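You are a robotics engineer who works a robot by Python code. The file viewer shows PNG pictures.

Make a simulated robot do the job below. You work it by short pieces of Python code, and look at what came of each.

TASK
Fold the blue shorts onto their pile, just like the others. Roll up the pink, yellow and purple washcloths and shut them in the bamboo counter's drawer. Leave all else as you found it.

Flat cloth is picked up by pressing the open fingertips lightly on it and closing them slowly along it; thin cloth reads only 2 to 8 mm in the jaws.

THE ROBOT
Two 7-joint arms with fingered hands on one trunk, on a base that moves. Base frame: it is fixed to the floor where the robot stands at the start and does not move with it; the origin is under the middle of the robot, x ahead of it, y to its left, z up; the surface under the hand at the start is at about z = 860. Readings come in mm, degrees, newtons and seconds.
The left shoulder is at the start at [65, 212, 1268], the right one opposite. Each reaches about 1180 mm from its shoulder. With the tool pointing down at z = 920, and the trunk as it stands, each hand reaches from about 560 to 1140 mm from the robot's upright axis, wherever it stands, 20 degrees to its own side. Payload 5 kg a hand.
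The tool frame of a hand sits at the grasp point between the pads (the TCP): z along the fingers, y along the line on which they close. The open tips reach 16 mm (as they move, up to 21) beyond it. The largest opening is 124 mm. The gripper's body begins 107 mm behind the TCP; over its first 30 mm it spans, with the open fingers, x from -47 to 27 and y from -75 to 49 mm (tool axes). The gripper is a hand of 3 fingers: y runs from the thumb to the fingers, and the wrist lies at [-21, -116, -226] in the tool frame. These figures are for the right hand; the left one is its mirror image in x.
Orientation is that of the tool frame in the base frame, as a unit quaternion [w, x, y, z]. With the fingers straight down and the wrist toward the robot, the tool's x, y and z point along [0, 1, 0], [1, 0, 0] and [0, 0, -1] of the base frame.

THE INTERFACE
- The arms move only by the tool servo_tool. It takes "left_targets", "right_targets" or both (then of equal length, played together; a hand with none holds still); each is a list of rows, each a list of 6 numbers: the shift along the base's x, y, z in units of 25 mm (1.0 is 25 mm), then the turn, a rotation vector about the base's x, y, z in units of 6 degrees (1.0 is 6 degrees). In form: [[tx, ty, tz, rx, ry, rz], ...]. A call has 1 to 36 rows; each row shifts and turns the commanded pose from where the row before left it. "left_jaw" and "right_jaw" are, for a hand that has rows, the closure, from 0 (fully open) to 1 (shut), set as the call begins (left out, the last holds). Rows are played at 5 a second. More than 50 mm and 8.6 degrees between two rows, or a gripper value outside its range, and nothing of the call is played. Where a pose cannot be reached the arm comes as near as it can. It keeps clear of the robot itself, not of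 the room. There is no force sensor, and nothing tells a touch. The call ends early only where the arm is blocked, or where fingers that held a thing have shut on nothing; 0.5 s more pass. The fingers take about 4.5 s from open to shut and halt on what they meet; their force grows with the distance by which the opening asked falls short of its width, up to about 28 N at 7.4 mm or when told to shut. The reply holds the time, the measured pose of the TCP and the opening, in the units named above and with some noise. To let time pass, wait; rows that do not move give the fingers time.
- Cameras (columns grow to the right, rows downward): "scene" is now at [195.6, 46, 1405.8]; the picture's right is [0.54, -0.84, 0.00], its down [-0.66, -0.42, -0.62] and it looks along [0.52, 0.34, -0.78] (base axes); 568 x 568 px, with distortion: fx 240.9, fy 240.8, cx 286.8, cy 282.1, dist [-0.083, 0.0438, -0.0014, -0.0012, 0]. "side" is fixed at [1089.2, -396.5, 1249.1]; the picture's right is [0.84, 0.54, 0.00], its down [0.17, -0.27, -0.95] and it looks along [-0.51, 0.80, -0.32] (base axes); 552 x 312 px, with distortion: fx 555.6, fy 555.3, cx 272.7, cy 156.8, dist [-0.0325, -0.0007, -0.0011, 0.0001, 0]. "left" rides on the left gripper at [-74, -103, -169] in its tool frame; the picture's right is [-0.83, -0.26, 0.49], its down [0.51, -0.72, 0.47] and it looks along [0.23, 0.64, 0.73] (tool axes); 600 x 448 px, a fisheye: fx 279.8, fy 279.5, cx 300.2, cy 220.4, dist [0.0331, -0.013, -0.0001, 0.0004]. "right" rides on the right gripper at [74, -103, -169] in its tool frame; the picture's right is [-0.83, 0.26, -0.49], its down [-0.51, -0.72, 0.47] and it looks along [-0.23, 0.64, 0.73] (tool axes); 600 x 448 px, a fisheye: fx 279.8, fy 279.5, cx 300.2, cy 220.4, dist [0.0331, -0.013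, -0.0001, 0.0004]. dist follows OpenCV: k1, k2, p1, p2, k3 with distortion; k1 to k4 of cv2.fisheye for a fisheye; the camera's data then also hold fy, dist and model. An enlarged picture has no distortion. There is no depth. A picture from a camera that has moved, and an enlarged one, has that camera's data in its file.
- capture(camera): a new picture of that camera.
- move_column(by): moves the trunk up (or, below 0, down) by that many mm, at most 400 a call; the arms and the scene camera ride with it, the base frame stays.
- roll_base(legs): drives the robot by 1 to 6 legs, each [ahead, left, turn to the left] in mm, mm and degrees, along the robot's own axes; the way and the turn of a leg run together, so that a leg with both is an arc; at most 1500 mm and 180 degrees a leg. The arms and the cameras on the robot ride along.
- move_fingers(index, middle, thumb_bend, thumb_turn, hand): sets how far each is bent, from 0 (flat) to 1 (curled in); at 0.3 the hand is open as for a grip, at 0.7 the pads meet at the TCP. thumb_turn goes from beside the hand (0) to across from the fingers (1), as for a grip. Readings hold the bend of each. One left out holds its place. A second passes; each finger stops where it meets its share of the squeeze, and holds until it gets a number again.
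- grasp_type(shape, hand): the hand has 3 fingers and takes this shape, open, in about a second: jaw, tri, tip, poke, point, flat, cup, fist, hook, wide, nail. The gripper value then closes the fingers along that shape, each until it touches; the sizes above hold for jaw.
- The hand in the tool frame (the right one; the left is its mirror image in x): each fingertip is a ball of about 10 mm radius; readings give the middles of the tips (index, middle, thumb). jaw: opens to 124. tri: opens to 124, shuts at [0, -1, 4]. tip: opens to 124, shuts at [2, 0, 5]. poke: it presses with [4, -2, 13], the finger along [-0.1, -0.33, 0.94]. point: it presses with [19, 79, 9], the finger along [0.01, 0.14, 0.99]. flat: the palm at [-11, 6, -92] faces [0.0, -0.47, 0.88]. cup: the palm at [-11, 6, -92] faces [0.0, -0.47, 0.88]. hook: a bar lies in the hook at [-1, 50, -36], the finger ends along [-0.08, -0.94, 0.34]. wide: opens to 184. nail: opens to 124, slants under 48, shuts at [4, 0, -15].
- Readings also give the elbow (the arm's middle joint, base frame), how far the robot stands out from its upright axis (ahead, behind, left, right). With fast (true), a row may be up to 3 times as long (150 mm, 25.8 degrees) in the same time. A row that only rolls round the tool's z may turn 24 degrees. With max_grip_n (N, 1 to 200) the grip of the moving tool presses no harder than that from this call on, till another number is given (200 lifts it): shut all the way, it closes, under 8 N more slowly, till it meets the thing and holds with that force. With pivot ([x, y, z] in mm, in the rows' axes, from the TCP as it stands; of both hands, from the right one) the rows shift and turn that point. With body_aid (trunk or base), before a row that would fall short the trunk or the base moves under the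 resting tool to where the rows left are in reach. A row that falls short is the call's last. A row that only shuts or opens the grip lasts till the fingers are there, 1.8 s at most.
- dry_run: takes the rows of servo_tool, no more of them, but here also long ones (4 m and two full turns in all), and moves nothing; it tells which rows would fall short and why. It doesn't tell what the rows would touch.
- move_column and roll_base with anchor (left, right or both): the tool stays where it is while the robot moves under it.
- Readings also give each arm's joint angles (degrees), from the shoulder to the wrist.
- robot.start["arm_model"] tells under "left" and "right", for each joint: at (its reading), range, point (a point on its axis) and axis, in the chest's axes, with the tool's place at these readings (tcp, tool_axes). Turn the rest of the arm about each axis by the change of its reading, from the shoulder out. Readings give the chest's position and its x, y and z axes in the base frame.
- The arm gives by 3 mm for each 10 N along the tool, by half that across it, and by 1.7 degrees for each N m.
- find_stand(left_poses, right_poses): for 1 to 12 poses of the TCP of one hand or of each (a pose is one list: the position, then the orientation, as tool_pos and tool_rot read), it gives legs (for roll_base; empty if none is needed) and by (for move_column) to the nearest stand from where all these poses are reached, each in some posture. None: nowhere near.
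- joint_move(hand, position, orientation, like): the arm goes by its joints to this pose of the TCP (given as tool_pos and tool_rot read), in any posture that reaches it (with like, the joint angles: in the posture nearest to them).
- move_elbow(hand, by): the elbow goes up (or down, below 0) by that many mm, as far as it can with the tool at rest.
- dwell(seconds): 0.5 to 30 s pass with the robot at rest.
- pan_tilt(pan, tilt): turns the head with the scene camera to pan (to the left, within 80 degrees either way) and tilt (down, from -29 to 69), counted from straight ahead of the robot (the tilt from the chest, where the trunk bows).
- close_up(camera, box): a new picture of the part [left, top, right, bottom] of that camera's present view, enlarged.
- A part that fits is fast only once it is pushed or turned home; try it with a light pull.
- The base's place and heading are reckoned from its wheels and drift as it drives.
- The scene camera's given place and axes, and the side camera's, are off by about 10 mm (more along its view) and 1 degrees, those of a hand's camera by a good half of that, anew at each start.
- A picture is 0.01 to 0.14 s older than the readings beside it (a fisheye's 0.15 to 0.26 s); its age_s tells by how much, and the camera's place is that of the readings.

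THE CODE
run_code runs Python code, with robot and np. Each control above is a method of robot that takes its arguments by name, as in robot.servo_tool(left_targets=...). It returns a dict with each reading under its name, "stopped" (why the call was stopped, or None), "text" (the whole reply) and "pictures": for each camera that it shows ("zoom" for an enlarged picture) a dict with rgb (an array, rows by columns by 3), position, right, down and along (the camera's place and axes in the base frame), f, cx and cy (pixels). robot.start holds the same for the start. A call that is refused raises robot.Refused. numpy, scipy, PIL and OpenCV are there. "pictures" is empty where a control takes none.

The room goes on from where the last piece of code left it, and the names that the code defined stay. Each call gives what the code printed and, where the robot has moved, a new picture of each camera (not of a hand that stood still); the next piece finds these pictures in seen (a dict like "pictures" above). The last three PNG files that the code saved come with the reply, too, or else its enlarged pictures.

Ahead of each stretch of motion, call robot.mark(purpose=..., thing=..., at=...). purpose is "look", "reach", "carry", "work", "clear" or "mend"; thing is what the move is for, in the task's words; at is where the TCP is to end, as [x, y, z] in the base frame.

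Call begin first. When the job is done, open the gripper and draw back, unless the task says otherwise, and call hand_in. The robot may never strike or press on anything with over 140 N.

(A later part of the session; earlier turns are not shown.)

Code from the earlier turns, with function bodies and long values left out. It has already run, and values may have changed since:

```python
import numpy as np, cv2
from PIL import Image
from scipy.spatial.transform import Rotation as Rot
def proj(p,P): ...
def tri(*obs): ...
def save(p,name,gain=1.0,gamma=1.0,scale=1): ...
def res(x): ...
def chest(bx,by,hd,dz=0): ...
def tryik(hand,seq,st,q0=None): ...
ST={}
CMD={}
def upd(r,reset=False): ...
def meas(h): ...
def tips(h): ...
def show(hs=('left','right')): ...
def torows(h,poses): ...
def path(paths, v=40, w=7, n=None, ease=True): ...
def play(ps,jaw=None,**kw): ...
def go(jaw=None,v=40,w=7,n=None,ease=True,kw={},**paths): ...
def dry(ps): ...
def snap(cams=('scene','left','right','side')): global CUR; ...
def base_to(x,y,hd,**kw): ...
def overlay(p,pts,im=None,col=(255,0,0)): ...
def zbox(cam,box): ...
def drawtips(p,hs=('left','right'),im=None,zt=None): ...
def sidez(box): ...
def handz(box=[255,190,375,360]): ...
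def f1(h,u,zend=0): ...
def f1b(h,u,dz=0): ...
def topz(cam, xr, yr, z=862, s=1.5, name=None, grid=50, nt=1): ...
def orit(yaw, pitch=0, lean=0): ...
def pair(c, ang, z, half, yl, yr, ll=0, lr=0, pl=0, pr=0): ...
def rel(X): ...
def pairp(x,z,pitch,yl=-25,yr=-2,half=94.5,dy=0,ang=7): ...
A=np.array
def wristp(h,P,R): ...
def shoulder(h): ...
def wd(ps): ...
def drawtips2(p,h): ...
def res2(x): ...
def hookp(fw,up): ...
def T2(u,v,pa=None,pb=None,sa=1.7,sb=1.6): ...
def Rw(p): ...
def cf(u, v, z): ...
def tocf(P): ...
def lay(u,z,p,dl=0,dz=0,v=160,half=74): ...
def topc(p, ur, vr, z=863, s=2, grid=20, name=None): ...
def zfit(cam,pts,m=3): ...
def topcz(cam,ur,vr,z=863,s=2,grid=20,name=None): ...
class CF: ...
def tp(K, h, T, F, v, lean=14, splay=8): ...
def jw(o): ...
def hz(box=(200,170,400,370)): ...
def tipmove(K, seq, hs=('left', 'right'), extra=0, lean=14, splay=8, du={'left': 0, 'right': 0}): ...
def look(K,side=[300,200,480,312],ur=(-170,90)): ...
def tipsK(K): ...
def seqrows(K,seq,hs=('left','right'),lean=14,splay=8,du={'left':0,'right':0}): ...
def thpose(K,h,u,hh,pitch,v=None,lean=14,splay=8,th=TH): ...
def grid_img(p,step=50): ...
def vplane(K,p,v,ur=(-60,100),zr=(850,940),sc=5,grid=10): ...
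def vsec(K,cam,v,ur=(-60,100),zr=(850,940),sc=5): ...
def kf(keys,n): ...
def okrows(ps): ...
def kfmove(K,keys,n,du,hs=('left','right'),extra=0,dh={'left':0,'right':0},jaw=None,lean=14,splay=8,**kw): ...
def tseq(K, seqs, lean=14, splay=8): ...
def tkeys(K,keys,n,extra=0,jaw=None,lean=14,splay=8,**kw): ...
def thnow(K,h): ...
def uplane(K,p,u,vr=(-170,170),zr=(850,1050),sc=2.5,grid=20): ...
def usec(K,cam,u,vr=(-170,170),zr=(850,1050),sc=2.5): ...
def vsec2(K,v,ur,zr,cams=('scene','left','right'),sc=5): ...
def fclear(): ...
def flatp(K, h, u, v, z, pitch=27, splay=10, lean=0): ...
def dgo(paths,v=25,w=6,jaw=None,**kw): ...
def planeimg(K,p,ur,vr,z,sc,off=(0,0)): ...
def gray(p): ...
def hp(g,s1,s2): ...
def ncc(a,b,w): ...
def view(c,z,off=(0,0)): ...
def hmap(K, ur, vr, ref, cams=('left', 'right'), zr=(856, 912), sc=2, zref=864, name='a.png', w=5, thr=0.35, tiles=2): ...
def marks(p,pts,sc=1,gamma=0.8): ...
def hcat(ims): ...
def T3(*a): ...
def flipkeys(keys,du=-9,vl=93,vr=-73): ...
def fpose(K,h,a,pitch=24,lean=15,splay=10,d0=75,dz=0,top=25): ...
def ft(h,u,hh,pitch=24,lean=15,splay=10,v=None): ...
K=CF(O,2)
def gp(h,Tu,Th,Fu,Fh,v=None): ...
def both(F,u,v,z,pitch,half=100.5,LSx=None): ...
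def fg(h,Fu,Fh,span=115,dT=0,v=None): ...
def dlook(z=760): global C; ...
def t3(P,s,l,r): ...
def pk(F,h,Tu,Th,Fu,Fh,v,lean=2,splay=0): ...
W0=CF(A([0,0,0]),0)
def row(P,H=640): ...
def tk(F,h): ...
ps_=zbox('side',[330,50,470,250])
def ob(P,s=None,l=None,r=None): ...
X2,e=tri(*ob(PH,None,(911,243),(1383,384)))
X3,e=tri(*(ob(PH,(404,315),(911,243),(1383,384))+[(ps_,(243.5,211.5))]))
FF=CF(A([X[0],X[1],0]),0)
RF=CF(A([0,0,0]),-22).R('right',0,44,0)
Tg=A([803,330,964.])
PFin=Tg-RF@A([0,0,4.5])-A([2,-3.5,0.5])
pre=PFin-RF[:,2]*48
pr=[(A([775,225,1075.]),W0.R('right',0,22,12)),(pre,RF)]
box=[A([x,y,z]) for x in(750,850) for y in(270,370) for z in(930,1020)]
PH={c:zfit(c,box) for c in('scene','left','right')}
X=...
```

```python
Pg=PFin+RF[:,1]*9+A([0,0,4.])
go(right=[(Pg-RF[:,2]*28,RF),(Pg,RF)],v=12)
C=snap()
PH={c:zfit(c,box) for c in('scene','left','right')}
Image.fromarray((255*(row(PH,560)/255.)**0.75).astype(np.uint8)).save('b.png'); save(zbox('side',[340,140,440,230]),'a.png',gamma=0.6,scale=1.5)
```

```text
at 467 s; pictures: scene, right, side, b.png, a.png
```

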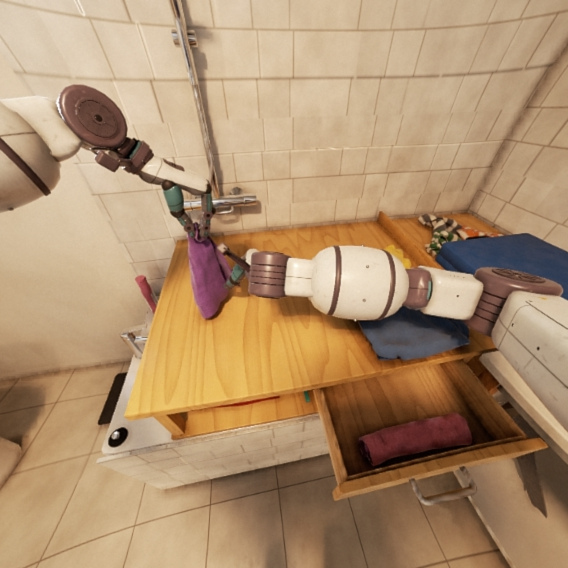

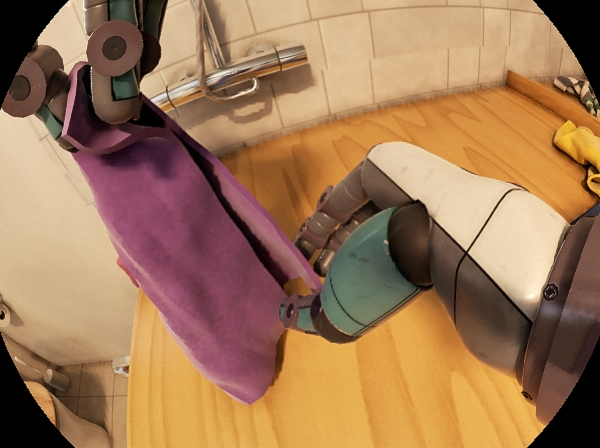

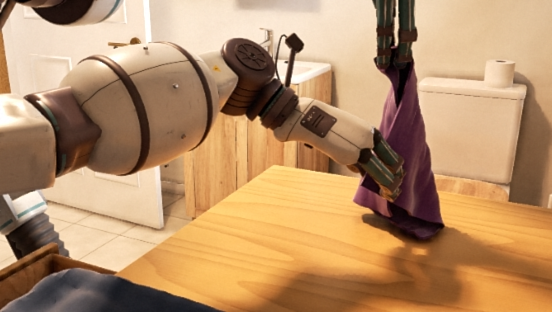

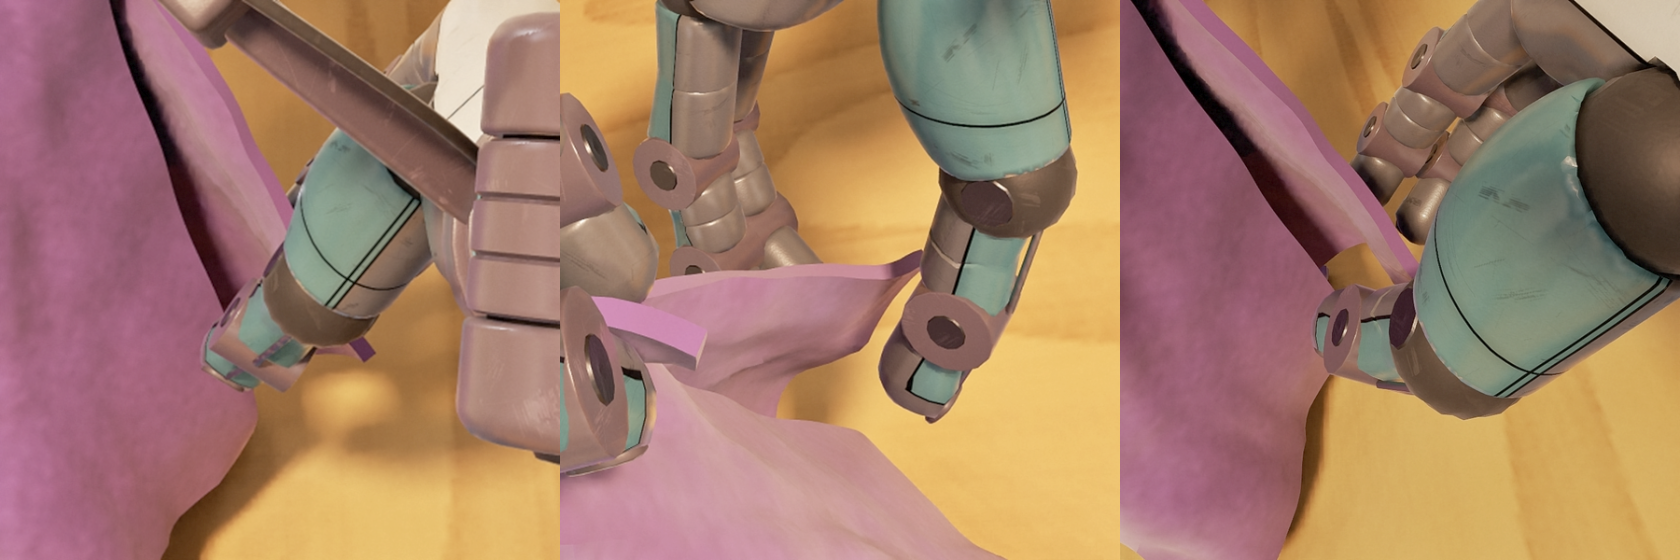

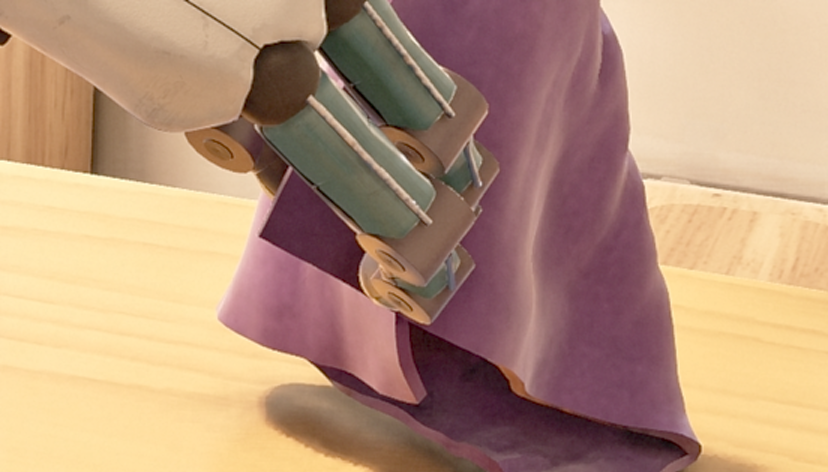

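```python
P,R=CMD['right']; P1=P+A([1,1,6.])
play({'right':[((P+P1)/2,R)]+[(P1,R)]*7},jaw={'right':1.0}); print(ST['right_fingertips'],ST['left_fingertips'])
print(np.linalg.norm(meas('left')[0]-meas('right')[0]))
save(zbox('right',[200,170,400,370]),'a.png',gamma=0.7)
```

```text
[[7.9, 8.6, 5.7], [-16.4, 5.0, 5.1], [-0.8, -10.3, 4.4]] [[-7.6, 7.8, 6.1], [16.7, 5.2, 5.7], [1.0, -12.9, 5.4]]
165.75542223408564
at 469 s; pictures: scene, right, side, a.png
```

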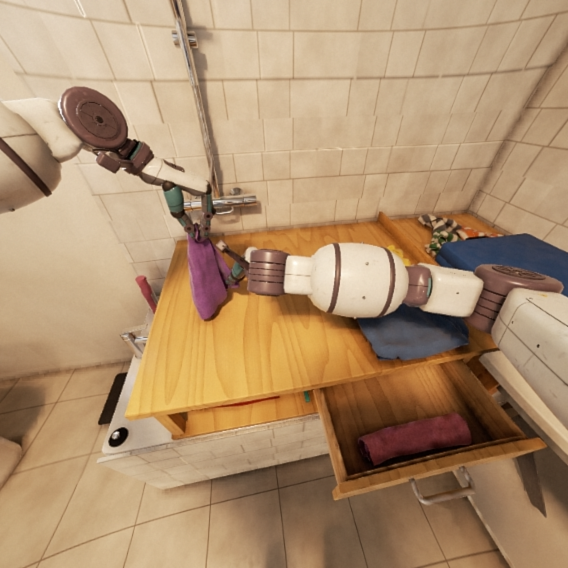

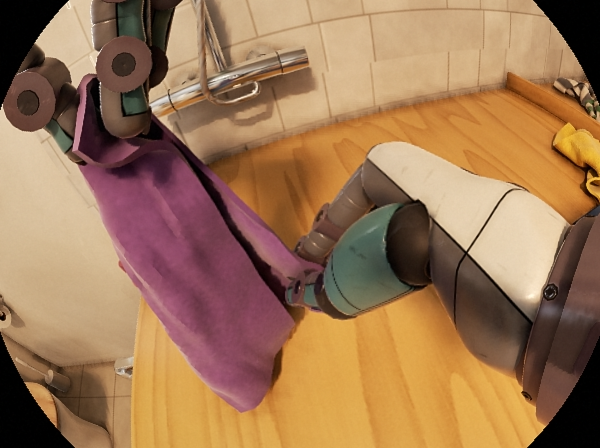

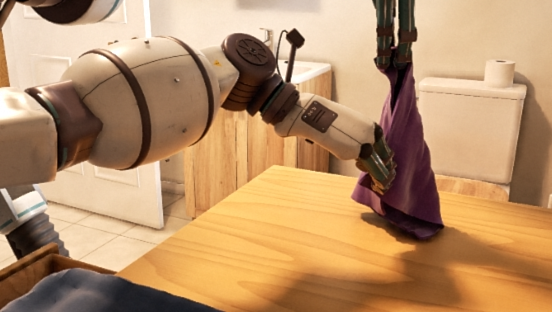

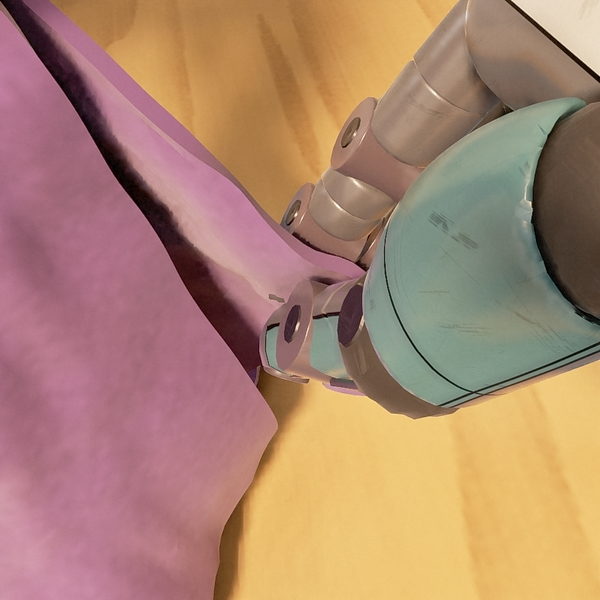

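```python
L0=CMD['left'][0].copy()
def arc(a,r=165): 
    a=np.radians(a); return L0+A([12,-r*np.sin(a),-r*np.cos(a)])+A([-2,3.5,4])
pr=[(arc(42),W0.R('right',0,36,-16)),(arc(66),W0.R('right',0,24,-6)),(arc(90,168),W0.R('right',0,12,2))]
pl=[(L0,CF(A([0,0,0]),y).R('left',0,0,0)) for y in(-65,-69,-72)]
robot.mark(purpose='carry',thing='purple washcloth',at=pr[-1][0].tolist())
dgo({'left':pl,'right':pr},v=18,w=5)
print(ST['left_fingertips'],ST['right_fingertips']); fclear()
C=snap()
box=[A([x,y,z]) for x in(750,830) for y in(160,440) for z in(870,1160)]
save(zfit('scene',box),'a.png',gamma=0.8); save(zbox('side',[300,20,500,280]),'b.png',gamma=0.6,scale=1.5)
```

```text
[[-7.6, 7.8, 6.1], [16.8, 5.9, 6.1], [1.0, -12.9, 5.4]] [[8.0, 8.2, 6.3], [-17.3, 5.3, 3.3], [-1.4, -9.0, 3.7]]
left elbow [ 425.  751. 1289.] bulge [ 649.  584. 1335.] low 1250 wrist [ 775.  489. 1361.] q [117.6, 43.8, -82.6, 92.2, 111.9, -67.8, -33.1]
right elbow [ 555. -277. 1275.] bulge [ 640.  -11. 1327.] low 1242 wrist [ 688.  138. 1356.] q [115.1, 44.1, -79.2, 113.3, 61.4, -80.2, 79.0]
at 473 s; pictures: scene, right, left, side, a.png, b.png
```

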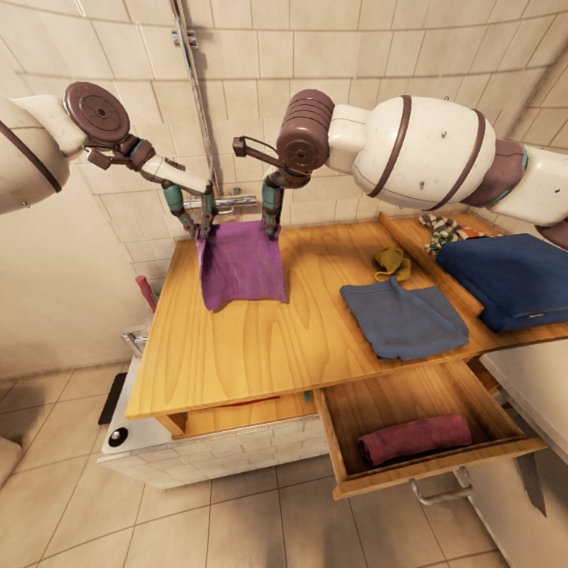

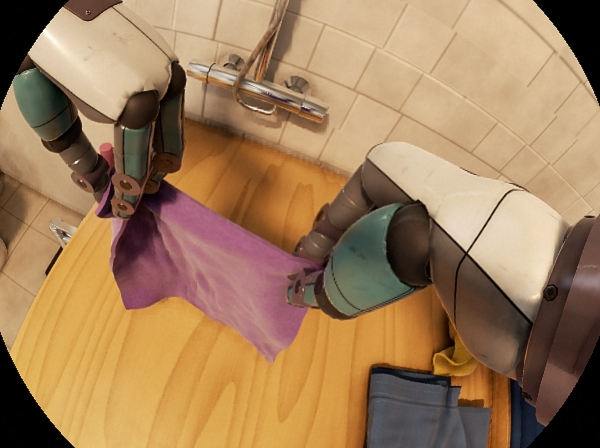

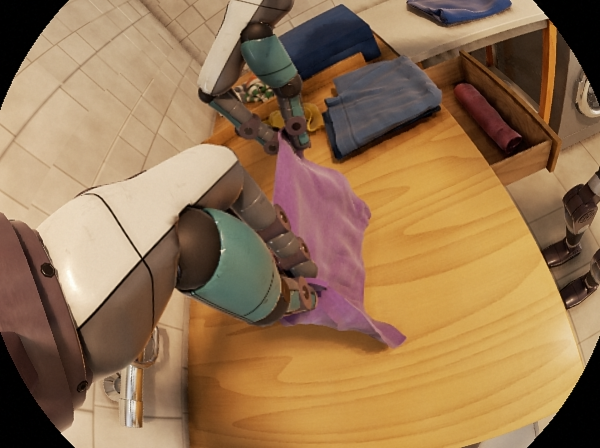

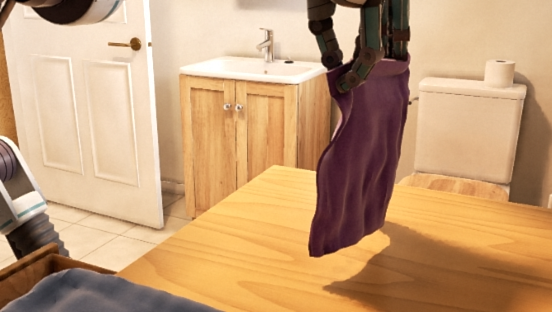

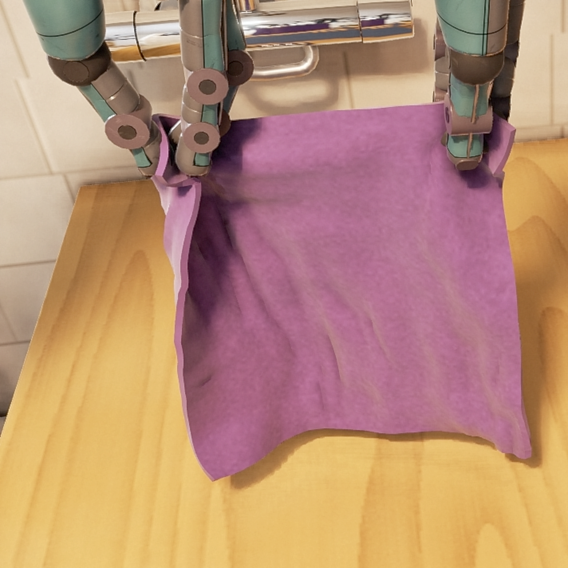

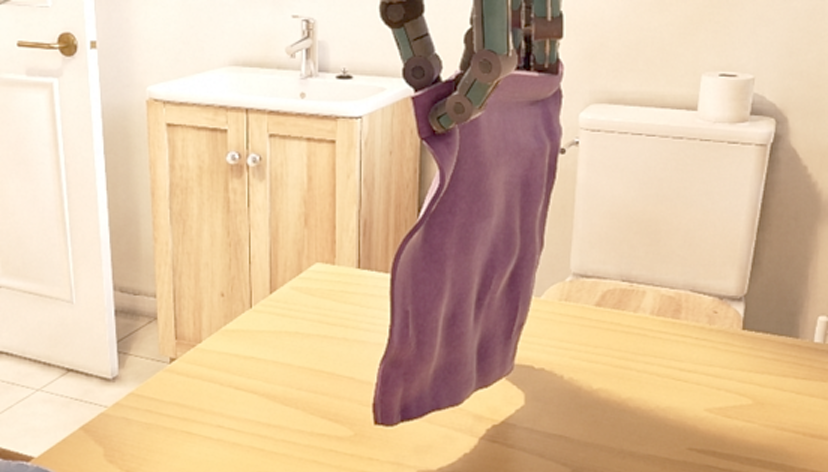

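```python
Ry=lambda a: Rot.from_euler('y',a,degrees=True).as_matrix()
keys=[(800,1105,-80,0),(822,1062,-88,3),(872,995,-92,8),(940,932,-92,14),(1000,896,-92,20),(1016,888,-92,22)]
pl=[(A([x-4,378,z]),Ry(t)@CF(A([0,0,0]),yw).R('left',0,0,0)) for x,z,yw,t in keys]
pr=[(A([x,214,z+6.3]),Ry(t)@W0.R('right',0,10,2)) for x,z,yw,t in keys]
robot.mark(purpose='work',thing='purple washcloth',at=pr[-1][0].tolist())
dgo({'left':pl,'right':pr},v=20,w=5)
print(ST['left_fingertips'],ST['right_fingertips']); fclear()
K=CF(A([910,295,0]),0)
C=snap(); Image.fromarray(np.hstack([K.top(c,ur=(-160,160),sc=2.1) for c in('scene','right')])).save('a.png'); save(zbox('side',[300,170,552,312]),'b.png',gamma=0.7,scale=1.5)
```

```text
Traceback (most recent call last):
  File "code210", line 6, in <module>
    dgo({'left':pl,'right':pr},v=20,w=5)
    ~~~^^^^^^^^^^^^^^^^^^^^^^^^^^^^^^^^^
  File "code118", line 5, in dgo
    d=robot.dry_run(**{h+'_targets':torows(h,ps[h]) for h in ps}); assert 'every row' in d['text'], d['text']
                                                                          ^^^^^^^^^^^^^^^^^^^^^^^^
AssertionError: left hand would fall short: row 14, 15, 16, 17, 18, 19 (row 14: the arm is stretched; short by 12.0 mm and 1.0 degrees; no clear posture reaches the last pose from here; it does with the base 200.0 mm ahead and 0.0 to the left; with body_aid the robot looks for a place from which the rows are in reach)
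left fingertips at the last pose, as now bent (base frame): [[1001.0, 370.0, 884.0], [1025.0, 371.0, 875.0], [1011.0, 390.0, 882.0]]
right fingertips at the last pose, as now bent (base frame): [[1023.0, 219.0, 887.0], [1021.0, 195.0, 886.0], [1008.0, 210.0, 894.0]]
at 474 s; pictures: scene, side
```

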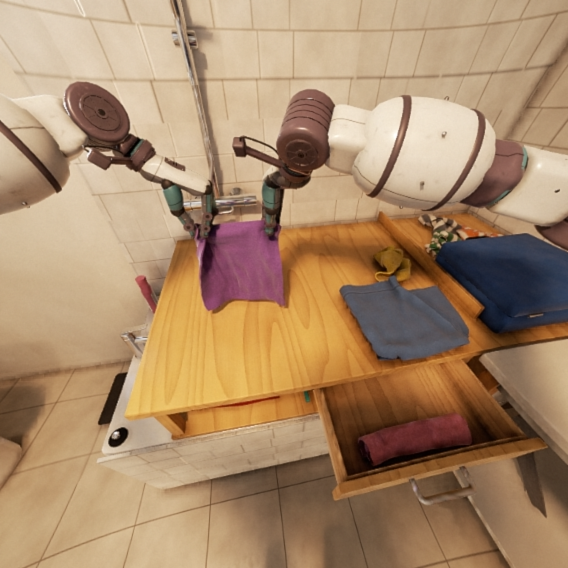

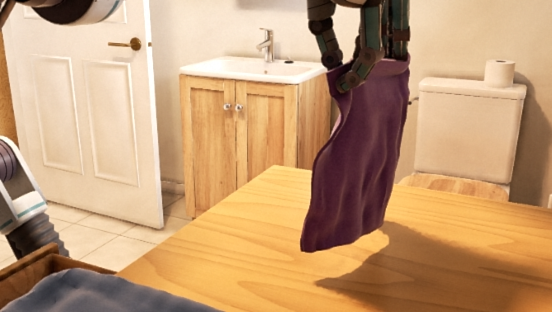

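```python
keys=[(745,1118,-78,0),(732,1088,-84,0),(752,1050,-88,2),(803,990,-90,4),(870,930,-90,6),(928,896,-90,8),(944,888,-90,8)]
pl=[(A([x-4,378,z]),Ry(t)@CF(A([0,0,0]),yw).R('left',0,0,0)) for x,z,yw,t in keys]
pr=[(A([x,214,z+6.3]),Ry(2.5*t)@W0.R('right',0,10,2)) for x,z,yw,t in keys]
robot.mark(purpose='work',thing='purple washcloth',at=pr[-1][0].tolist())
dgo({'left':pl,'right':pr},v=18,w=5)
print(ST['left_fingertips'],ST['right_fingertips']); fclear()
K=CF(A([840,295,0]),0)
C=snap(); Image.fromarray(np.hstack([K.top(c,ur=(-160,160),sc=2.1) for c in('scene','right')])).save('a.png'); save(zbox('side',[250,170,502,312]),'b.png',gamma=0.7,scale=1.5)
```

```text
[[-7.6, 7.8, 6.1], [16.7, 5.7, 6.0], [1.0, -12.9, 5.4]] [[8.0, 8.2, 6.3], [-17.3, 5.3, 3.3], [-1.4, -9.0, 3.7]]
left elbow [ 555.  512. 1177.] bulge [ 835.  499. 1133.] low 1048 wrist [ 993.  492. 1109.] q [103.5, 10.5, -83.4, 25.2, 118.5, -85.6, -84.2]
right elbow [ 600. -162. 1177.] bulge [ 802.   35. 1153.] low 1068 wrist [ 916.  146. 1139.] q [102.6, 28.8, -84.6, 70.6, 73.0, -68.0, 53.4]
at 480 s; pictures: scene, right, left, side, a.png, b.png
```

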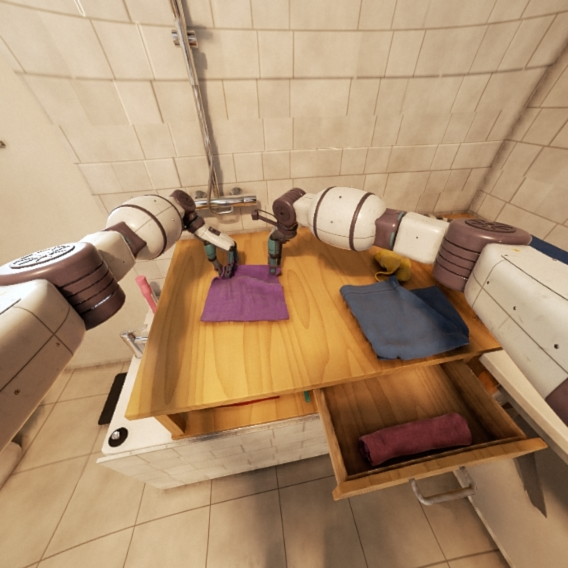

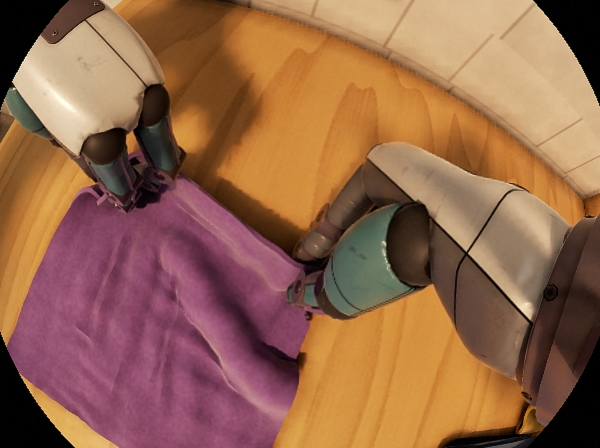

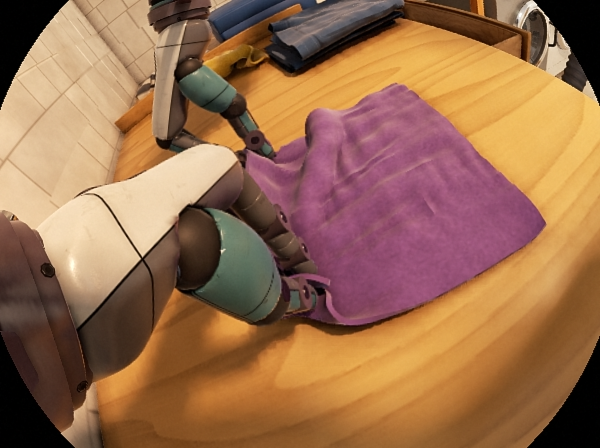

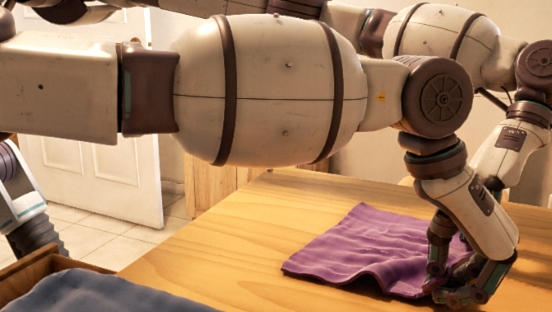

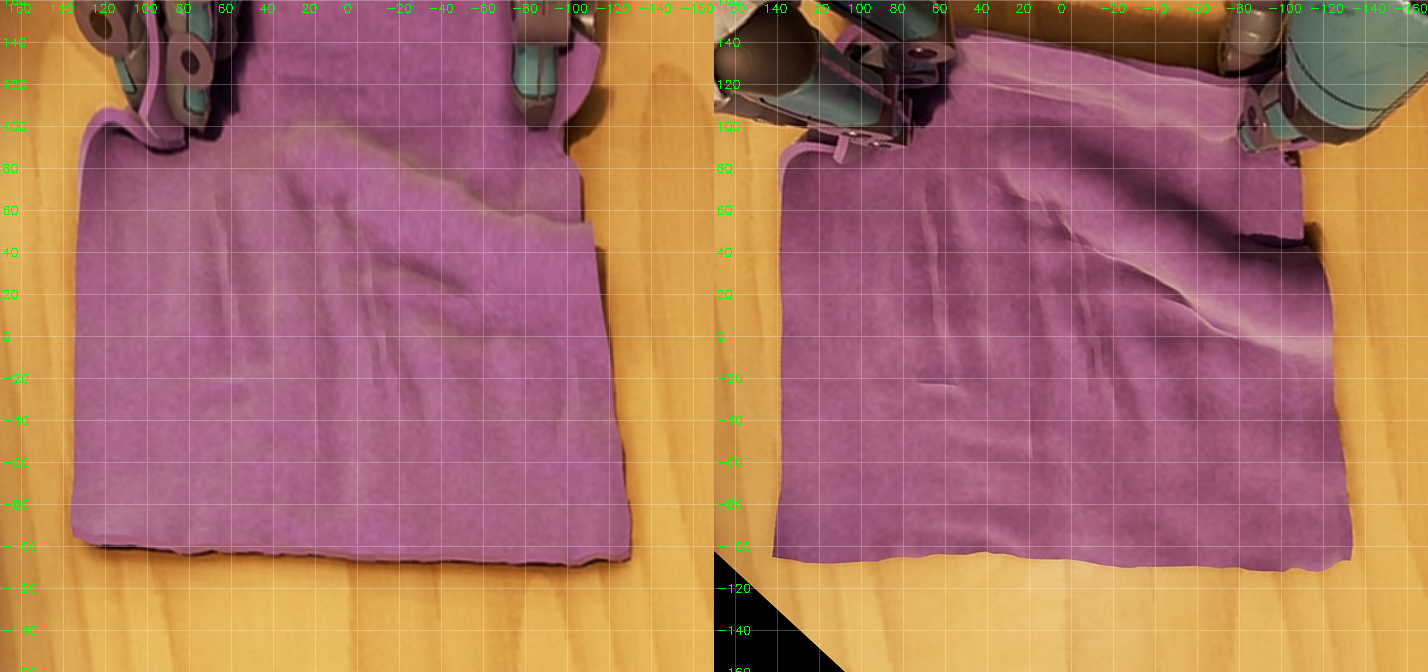

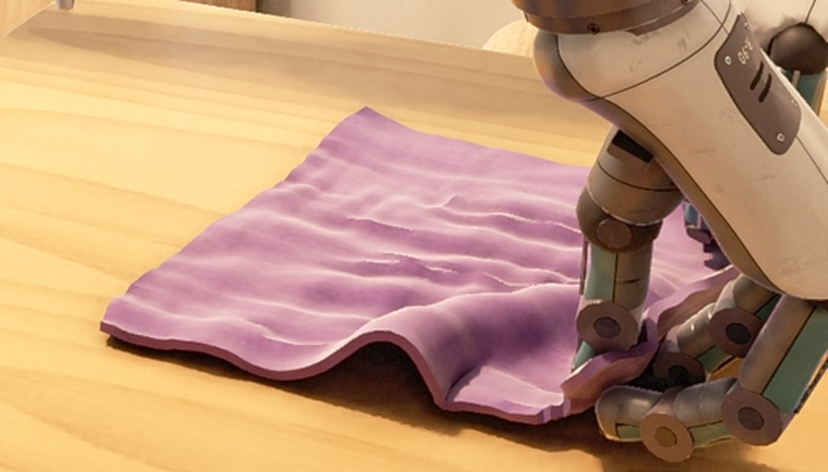

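```python
robot.mark(purpose='clear',thing='purple washcloth',at=(CMD['left'][0]+A([0,0,60])).tolist())
ps={h:[(CMD[h][0]+A([0,0,z]),CMD[h][1]) for z in (0,0.5,1,2,4,8,16,30)] for h in('left','right')}
play(ps,jaw={h:jw(44) for h in ps})
K=CF(A([736,297,0]),-2); LS=dict(lean=5,splay=4); VG={'left':106,'right':-102}
pl={'left':[(A([930,385,965.]),CF(A([0,0,0]),-75).R('left',0,2,0)),gp('left',15,40,81,40)[0]],'right':[(A([930,210,971.]),W0.R('right',-12,8,2)),gp('right',15,40,81,40)[0]]}
robot.mark(purpose='reach',thing='purple washcloth',at=pl['left'][-1][0].tolist())
dgo(pl,v=25,w=7)
tipsK(K); fclear()
C=snap(); Image.fromarray(np.hstack([K.top(c,ur=(-40,280),sc=1.5) for c in('scene','left','right')])).save('a.png'); save(zbox('side',[250,170,552,312]),'b.png',gamma=0.7,scale=1.5)
```

```text
left err [ 0.32  0.03 -0.89] open 42.2 tips [[80.0, 95.8, 39.2], [81.6, 119.3, 36.7], [15.5, 108.2, 38.4]]
right err [ 2.5  -4.33  0.01] open 42.9 tips [[79.9, -94.7, 40.2], [81.8, -119.5, 39.4], [16.3, -108.2, 40.2]]
left elbow [ 392.  778. 1245.] bulge [ 574.  571. 1178.] low 1089 wrist [ 677.  455. 1140.] q [112.1, 48.8, -102.7, 108.5, 53.0, -50.6, 63.3]
right elbow [ 546. -279. 1190.] bulge [ 623.   -8. 1163.] low 1078 wrist [ 666.  145. 1148.] q [102.4, 44.3, -90.7, 115.3, 41.7, -74.7, 85.1]
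at 486 s; pictures: scene, right, left, side, a.png, b.png
```

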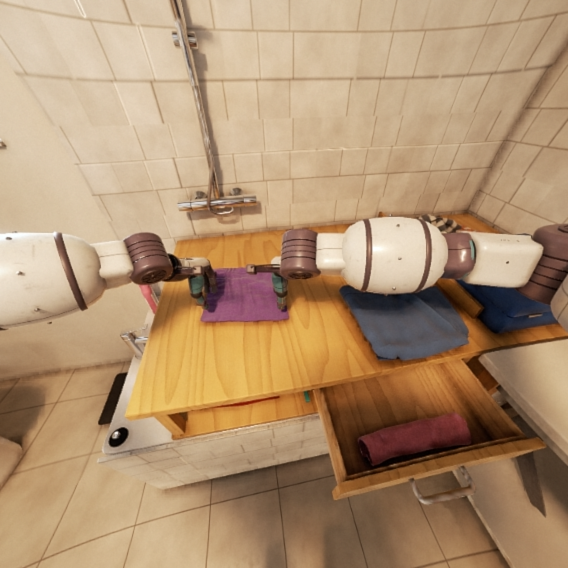

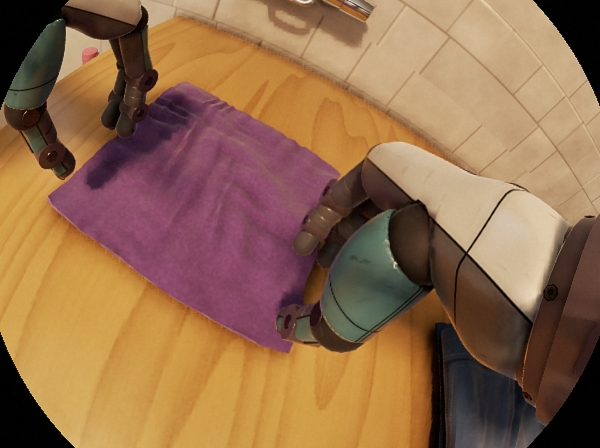

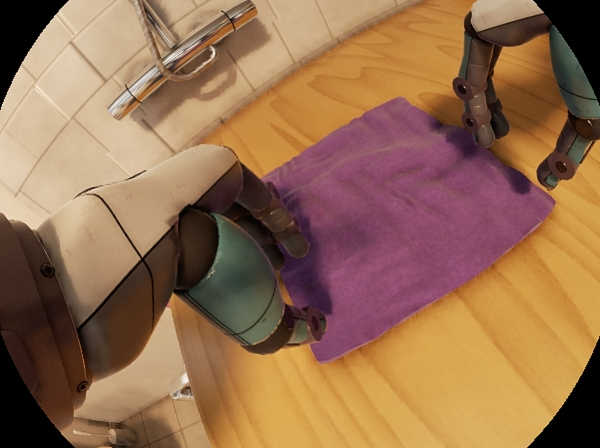

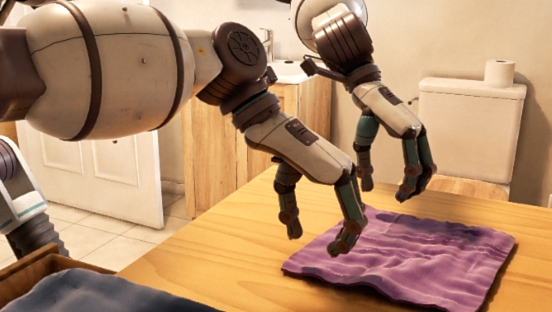

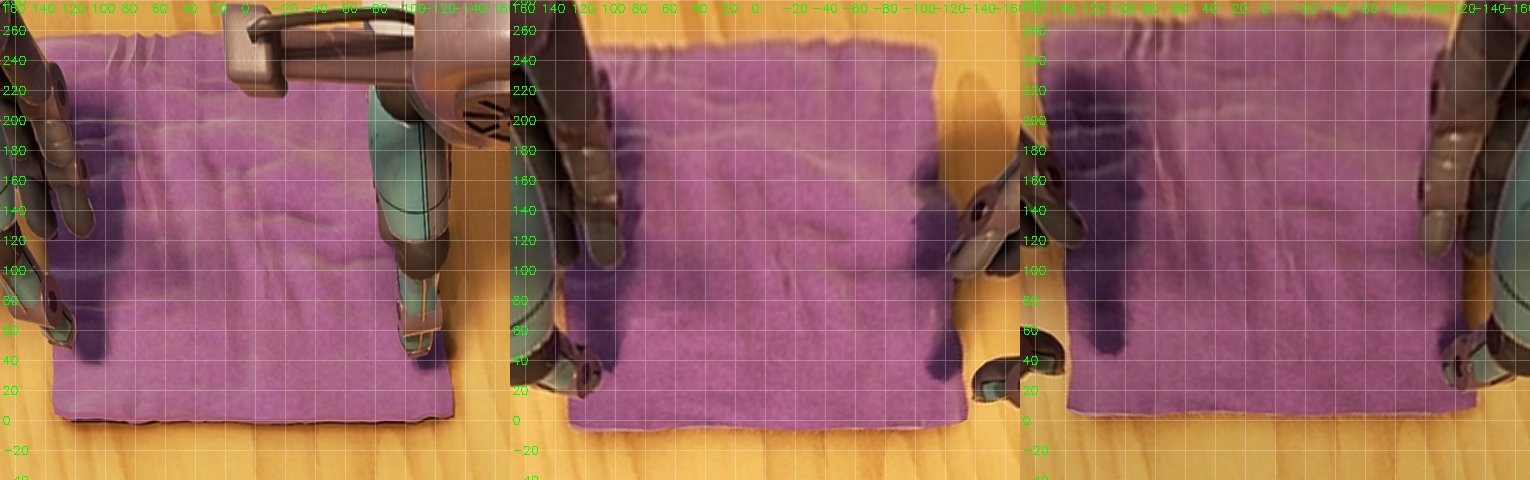

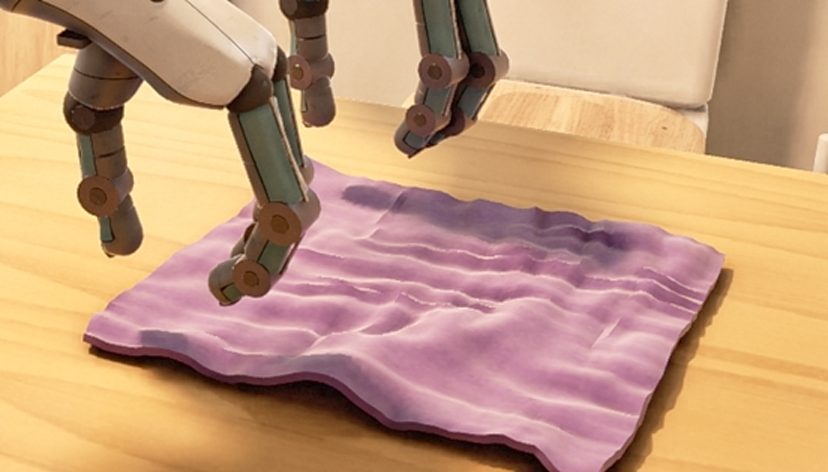

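```python
DU={'left':-3,'right':4}
pl={h:[gp(h,14+DU[h],10,80+DU[h],11)[0],gp(h,14+DU[h],-3.5,80+DU[h],-2.5)[0]] for h in VG}
robot.mark(purpose='reach',thing='purple washcloth',at=pl['left'][-1][0].tolist())
dgo(pl,v=12,w=5); tipsK(K)
play({h:[CMD[h]]*11 for h in VG},jaw={h:1.0 for h in VG}); tipsK(K); print(ST['left_fingertips'],ST['right_fingertips'])
look(K,side=[250,170,450,312],ur=(-40,220))
```

```text
left err [-0.02 -0.02  1.11] open 42.6 tips [[75.6, 95.8, -1.4], [77.3, 119.2, -3.8], [11.2, 108.1, -3.1]]
right err [ 2.37 -3.92  1.81] open 43.3 tips [[82.7, -94.2, -0.7], [84.6, -119.0, -1.4], [19.1, -107.9, -1.3]]
left err [-0.02 -0.12  1.11] open 0.0 tips [[51.9, 93.1, -1.8], [51.5, 120.3, -2.8], [31.7, 103.9, -2.5]]
right err [ 2.07 -4.32  2.11] open 0.0 tips [[57.5, -93.9, -1.4], [56.0, -120.9, -1.4], [40.3, -105.6, -1.0]]
[[-12.1, 8.3, 5.4], [15.0, 5.9, 3.9], [-2.8, -12.6, 4.8]] [[11.8, 7.1, 5.8], [-15.0, 3.8, 3.5], [1.4, -10.8, 4.3]]
at 492 s; pictures: scene, right, left, side, a.png, b.png, c.png
```

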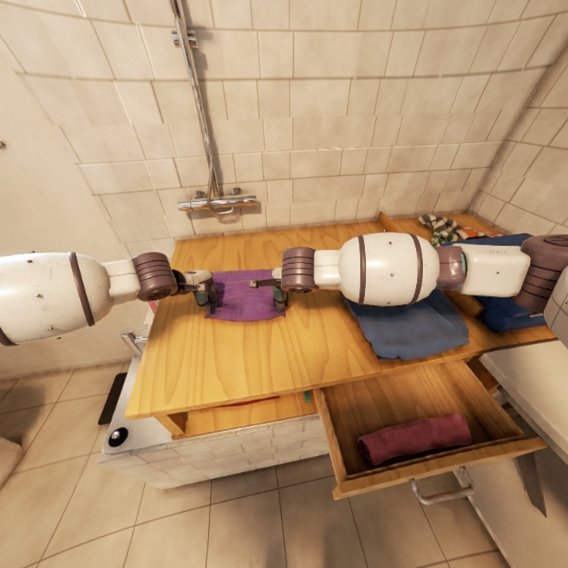

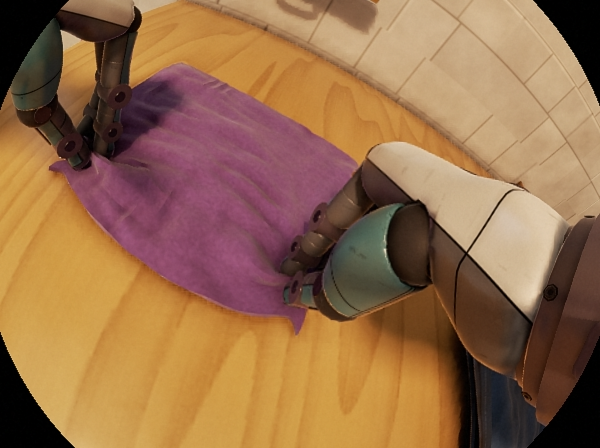

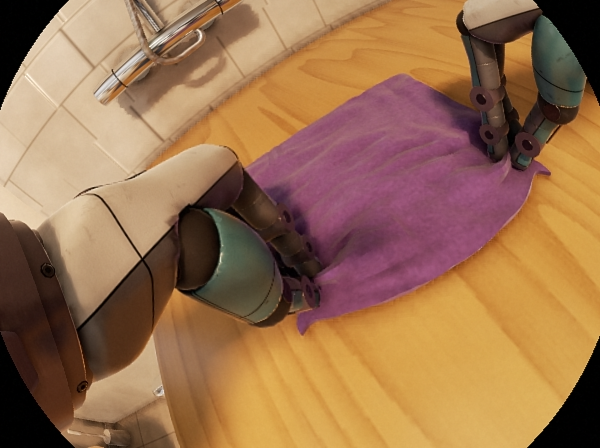

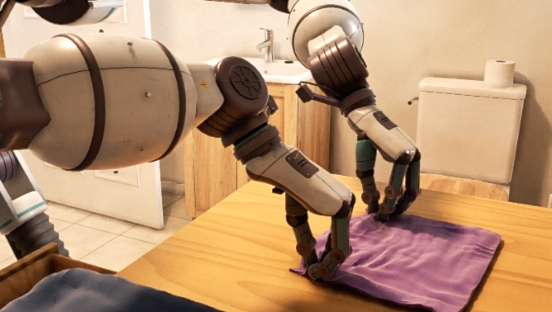

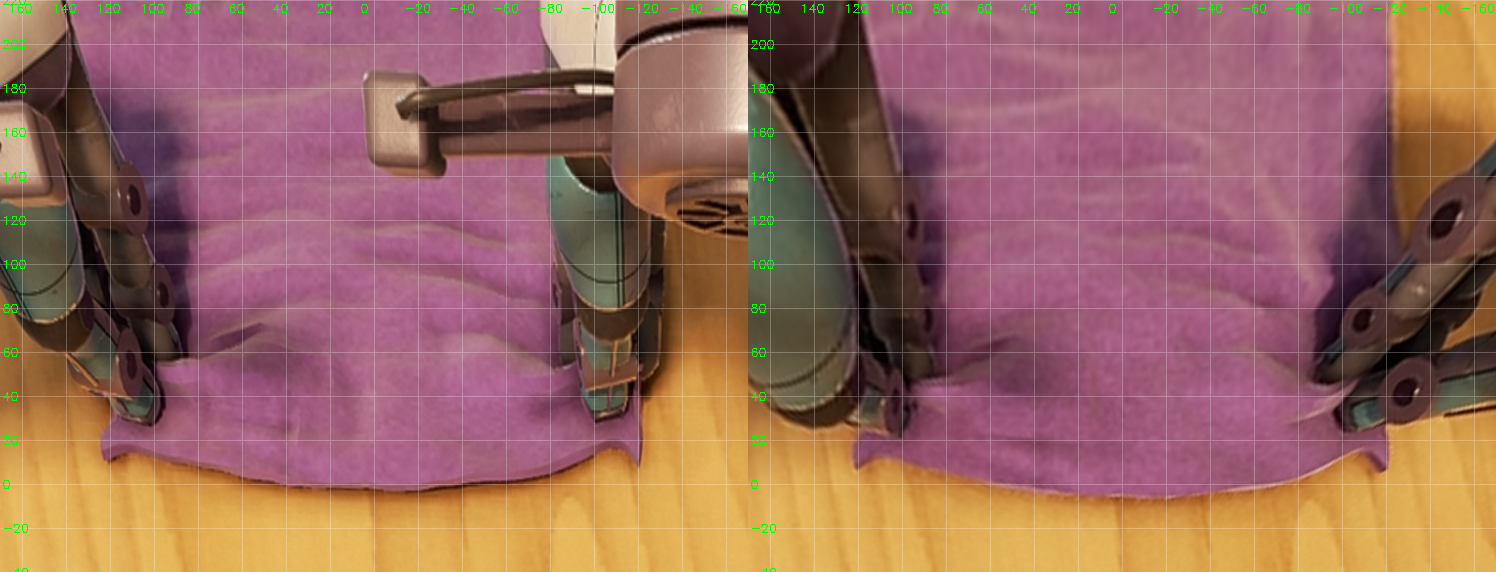

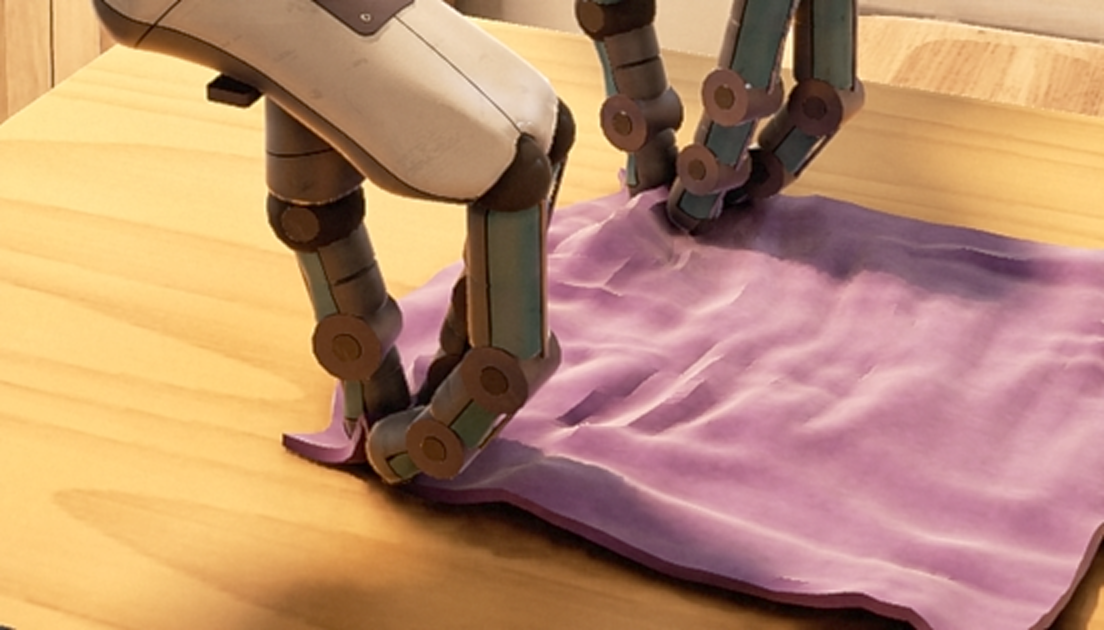

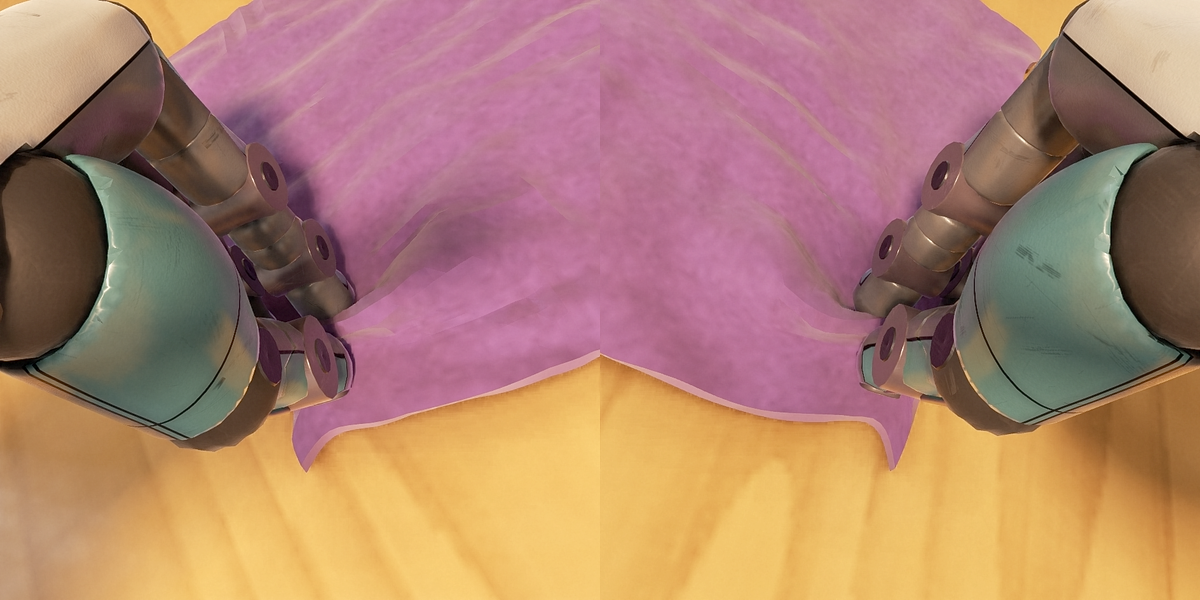

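```python
import inspect
show()
print(tipsK(K))
```

```text
t 492.4 stopped None base [58.7, 182.7, 7.5] chest [105.6, 188.4, 1274.5]
left [784.1 401.6 876.3] err [-0.02 -0.12  1.11] rot err [-0.28  0.07 -0.14] open 0.0 bend [0.68, 0.71, 0.7, 1.0] 
   tips [[-12.1, 8.3, 5.4], [15.0, 5.9, 3.9], [-2.8, -12.6, 4.8]] world [[791.1, 388.2, 872.2], [791.6, 415.5, 871.2], [771.3, 399.7, 871.5]] 
   q [109.1, 48.5, -103.9, 108.0, 47.4, -48.3, 66.2] elbow [392.0, 777.0, 1224.0]
right [783.4 188.7 883.6] err [ 2.07 -4.32  2.11] rot err [-0.17  0.56 -0.07] open 0.0 bend [0.68, 0.71, 0.7, 1.0] 
   tips [[11.8, 7.1, 5.8], [-15.0, 3.8, 3.5], [1.4, -10.8, 4.3]] world [[790.1, 201.2, 878.9], [787.7, 174.2, 878.9], [772.6, 190.1, 879.3]] 
   q [100.2, 43.7, -92.7, 113.5, 37.8, -72.1, 86.5] elbow [545.0, -275.9, 1171.0]
left err [-0.02 -0.12  1.11] open 0.0 tips [[51.9, 93.1, -1.8], [51.5, 120.3, -2.8], [31.7, 103.9, -2.5]]
right err [ 2.07 -4.32  2.11] open 0.0 tips [[57.5, -93.9, -1.4], [56.0, -120.9, -1.4], [40.3, -105.6, -1.0]]
None
at 492 s; pictures: none, as the robot has not moved
```

```python
look(K,ur=(-60,300))
```

```text
at 492 s; pictures: a.png, b.png, c.png
```

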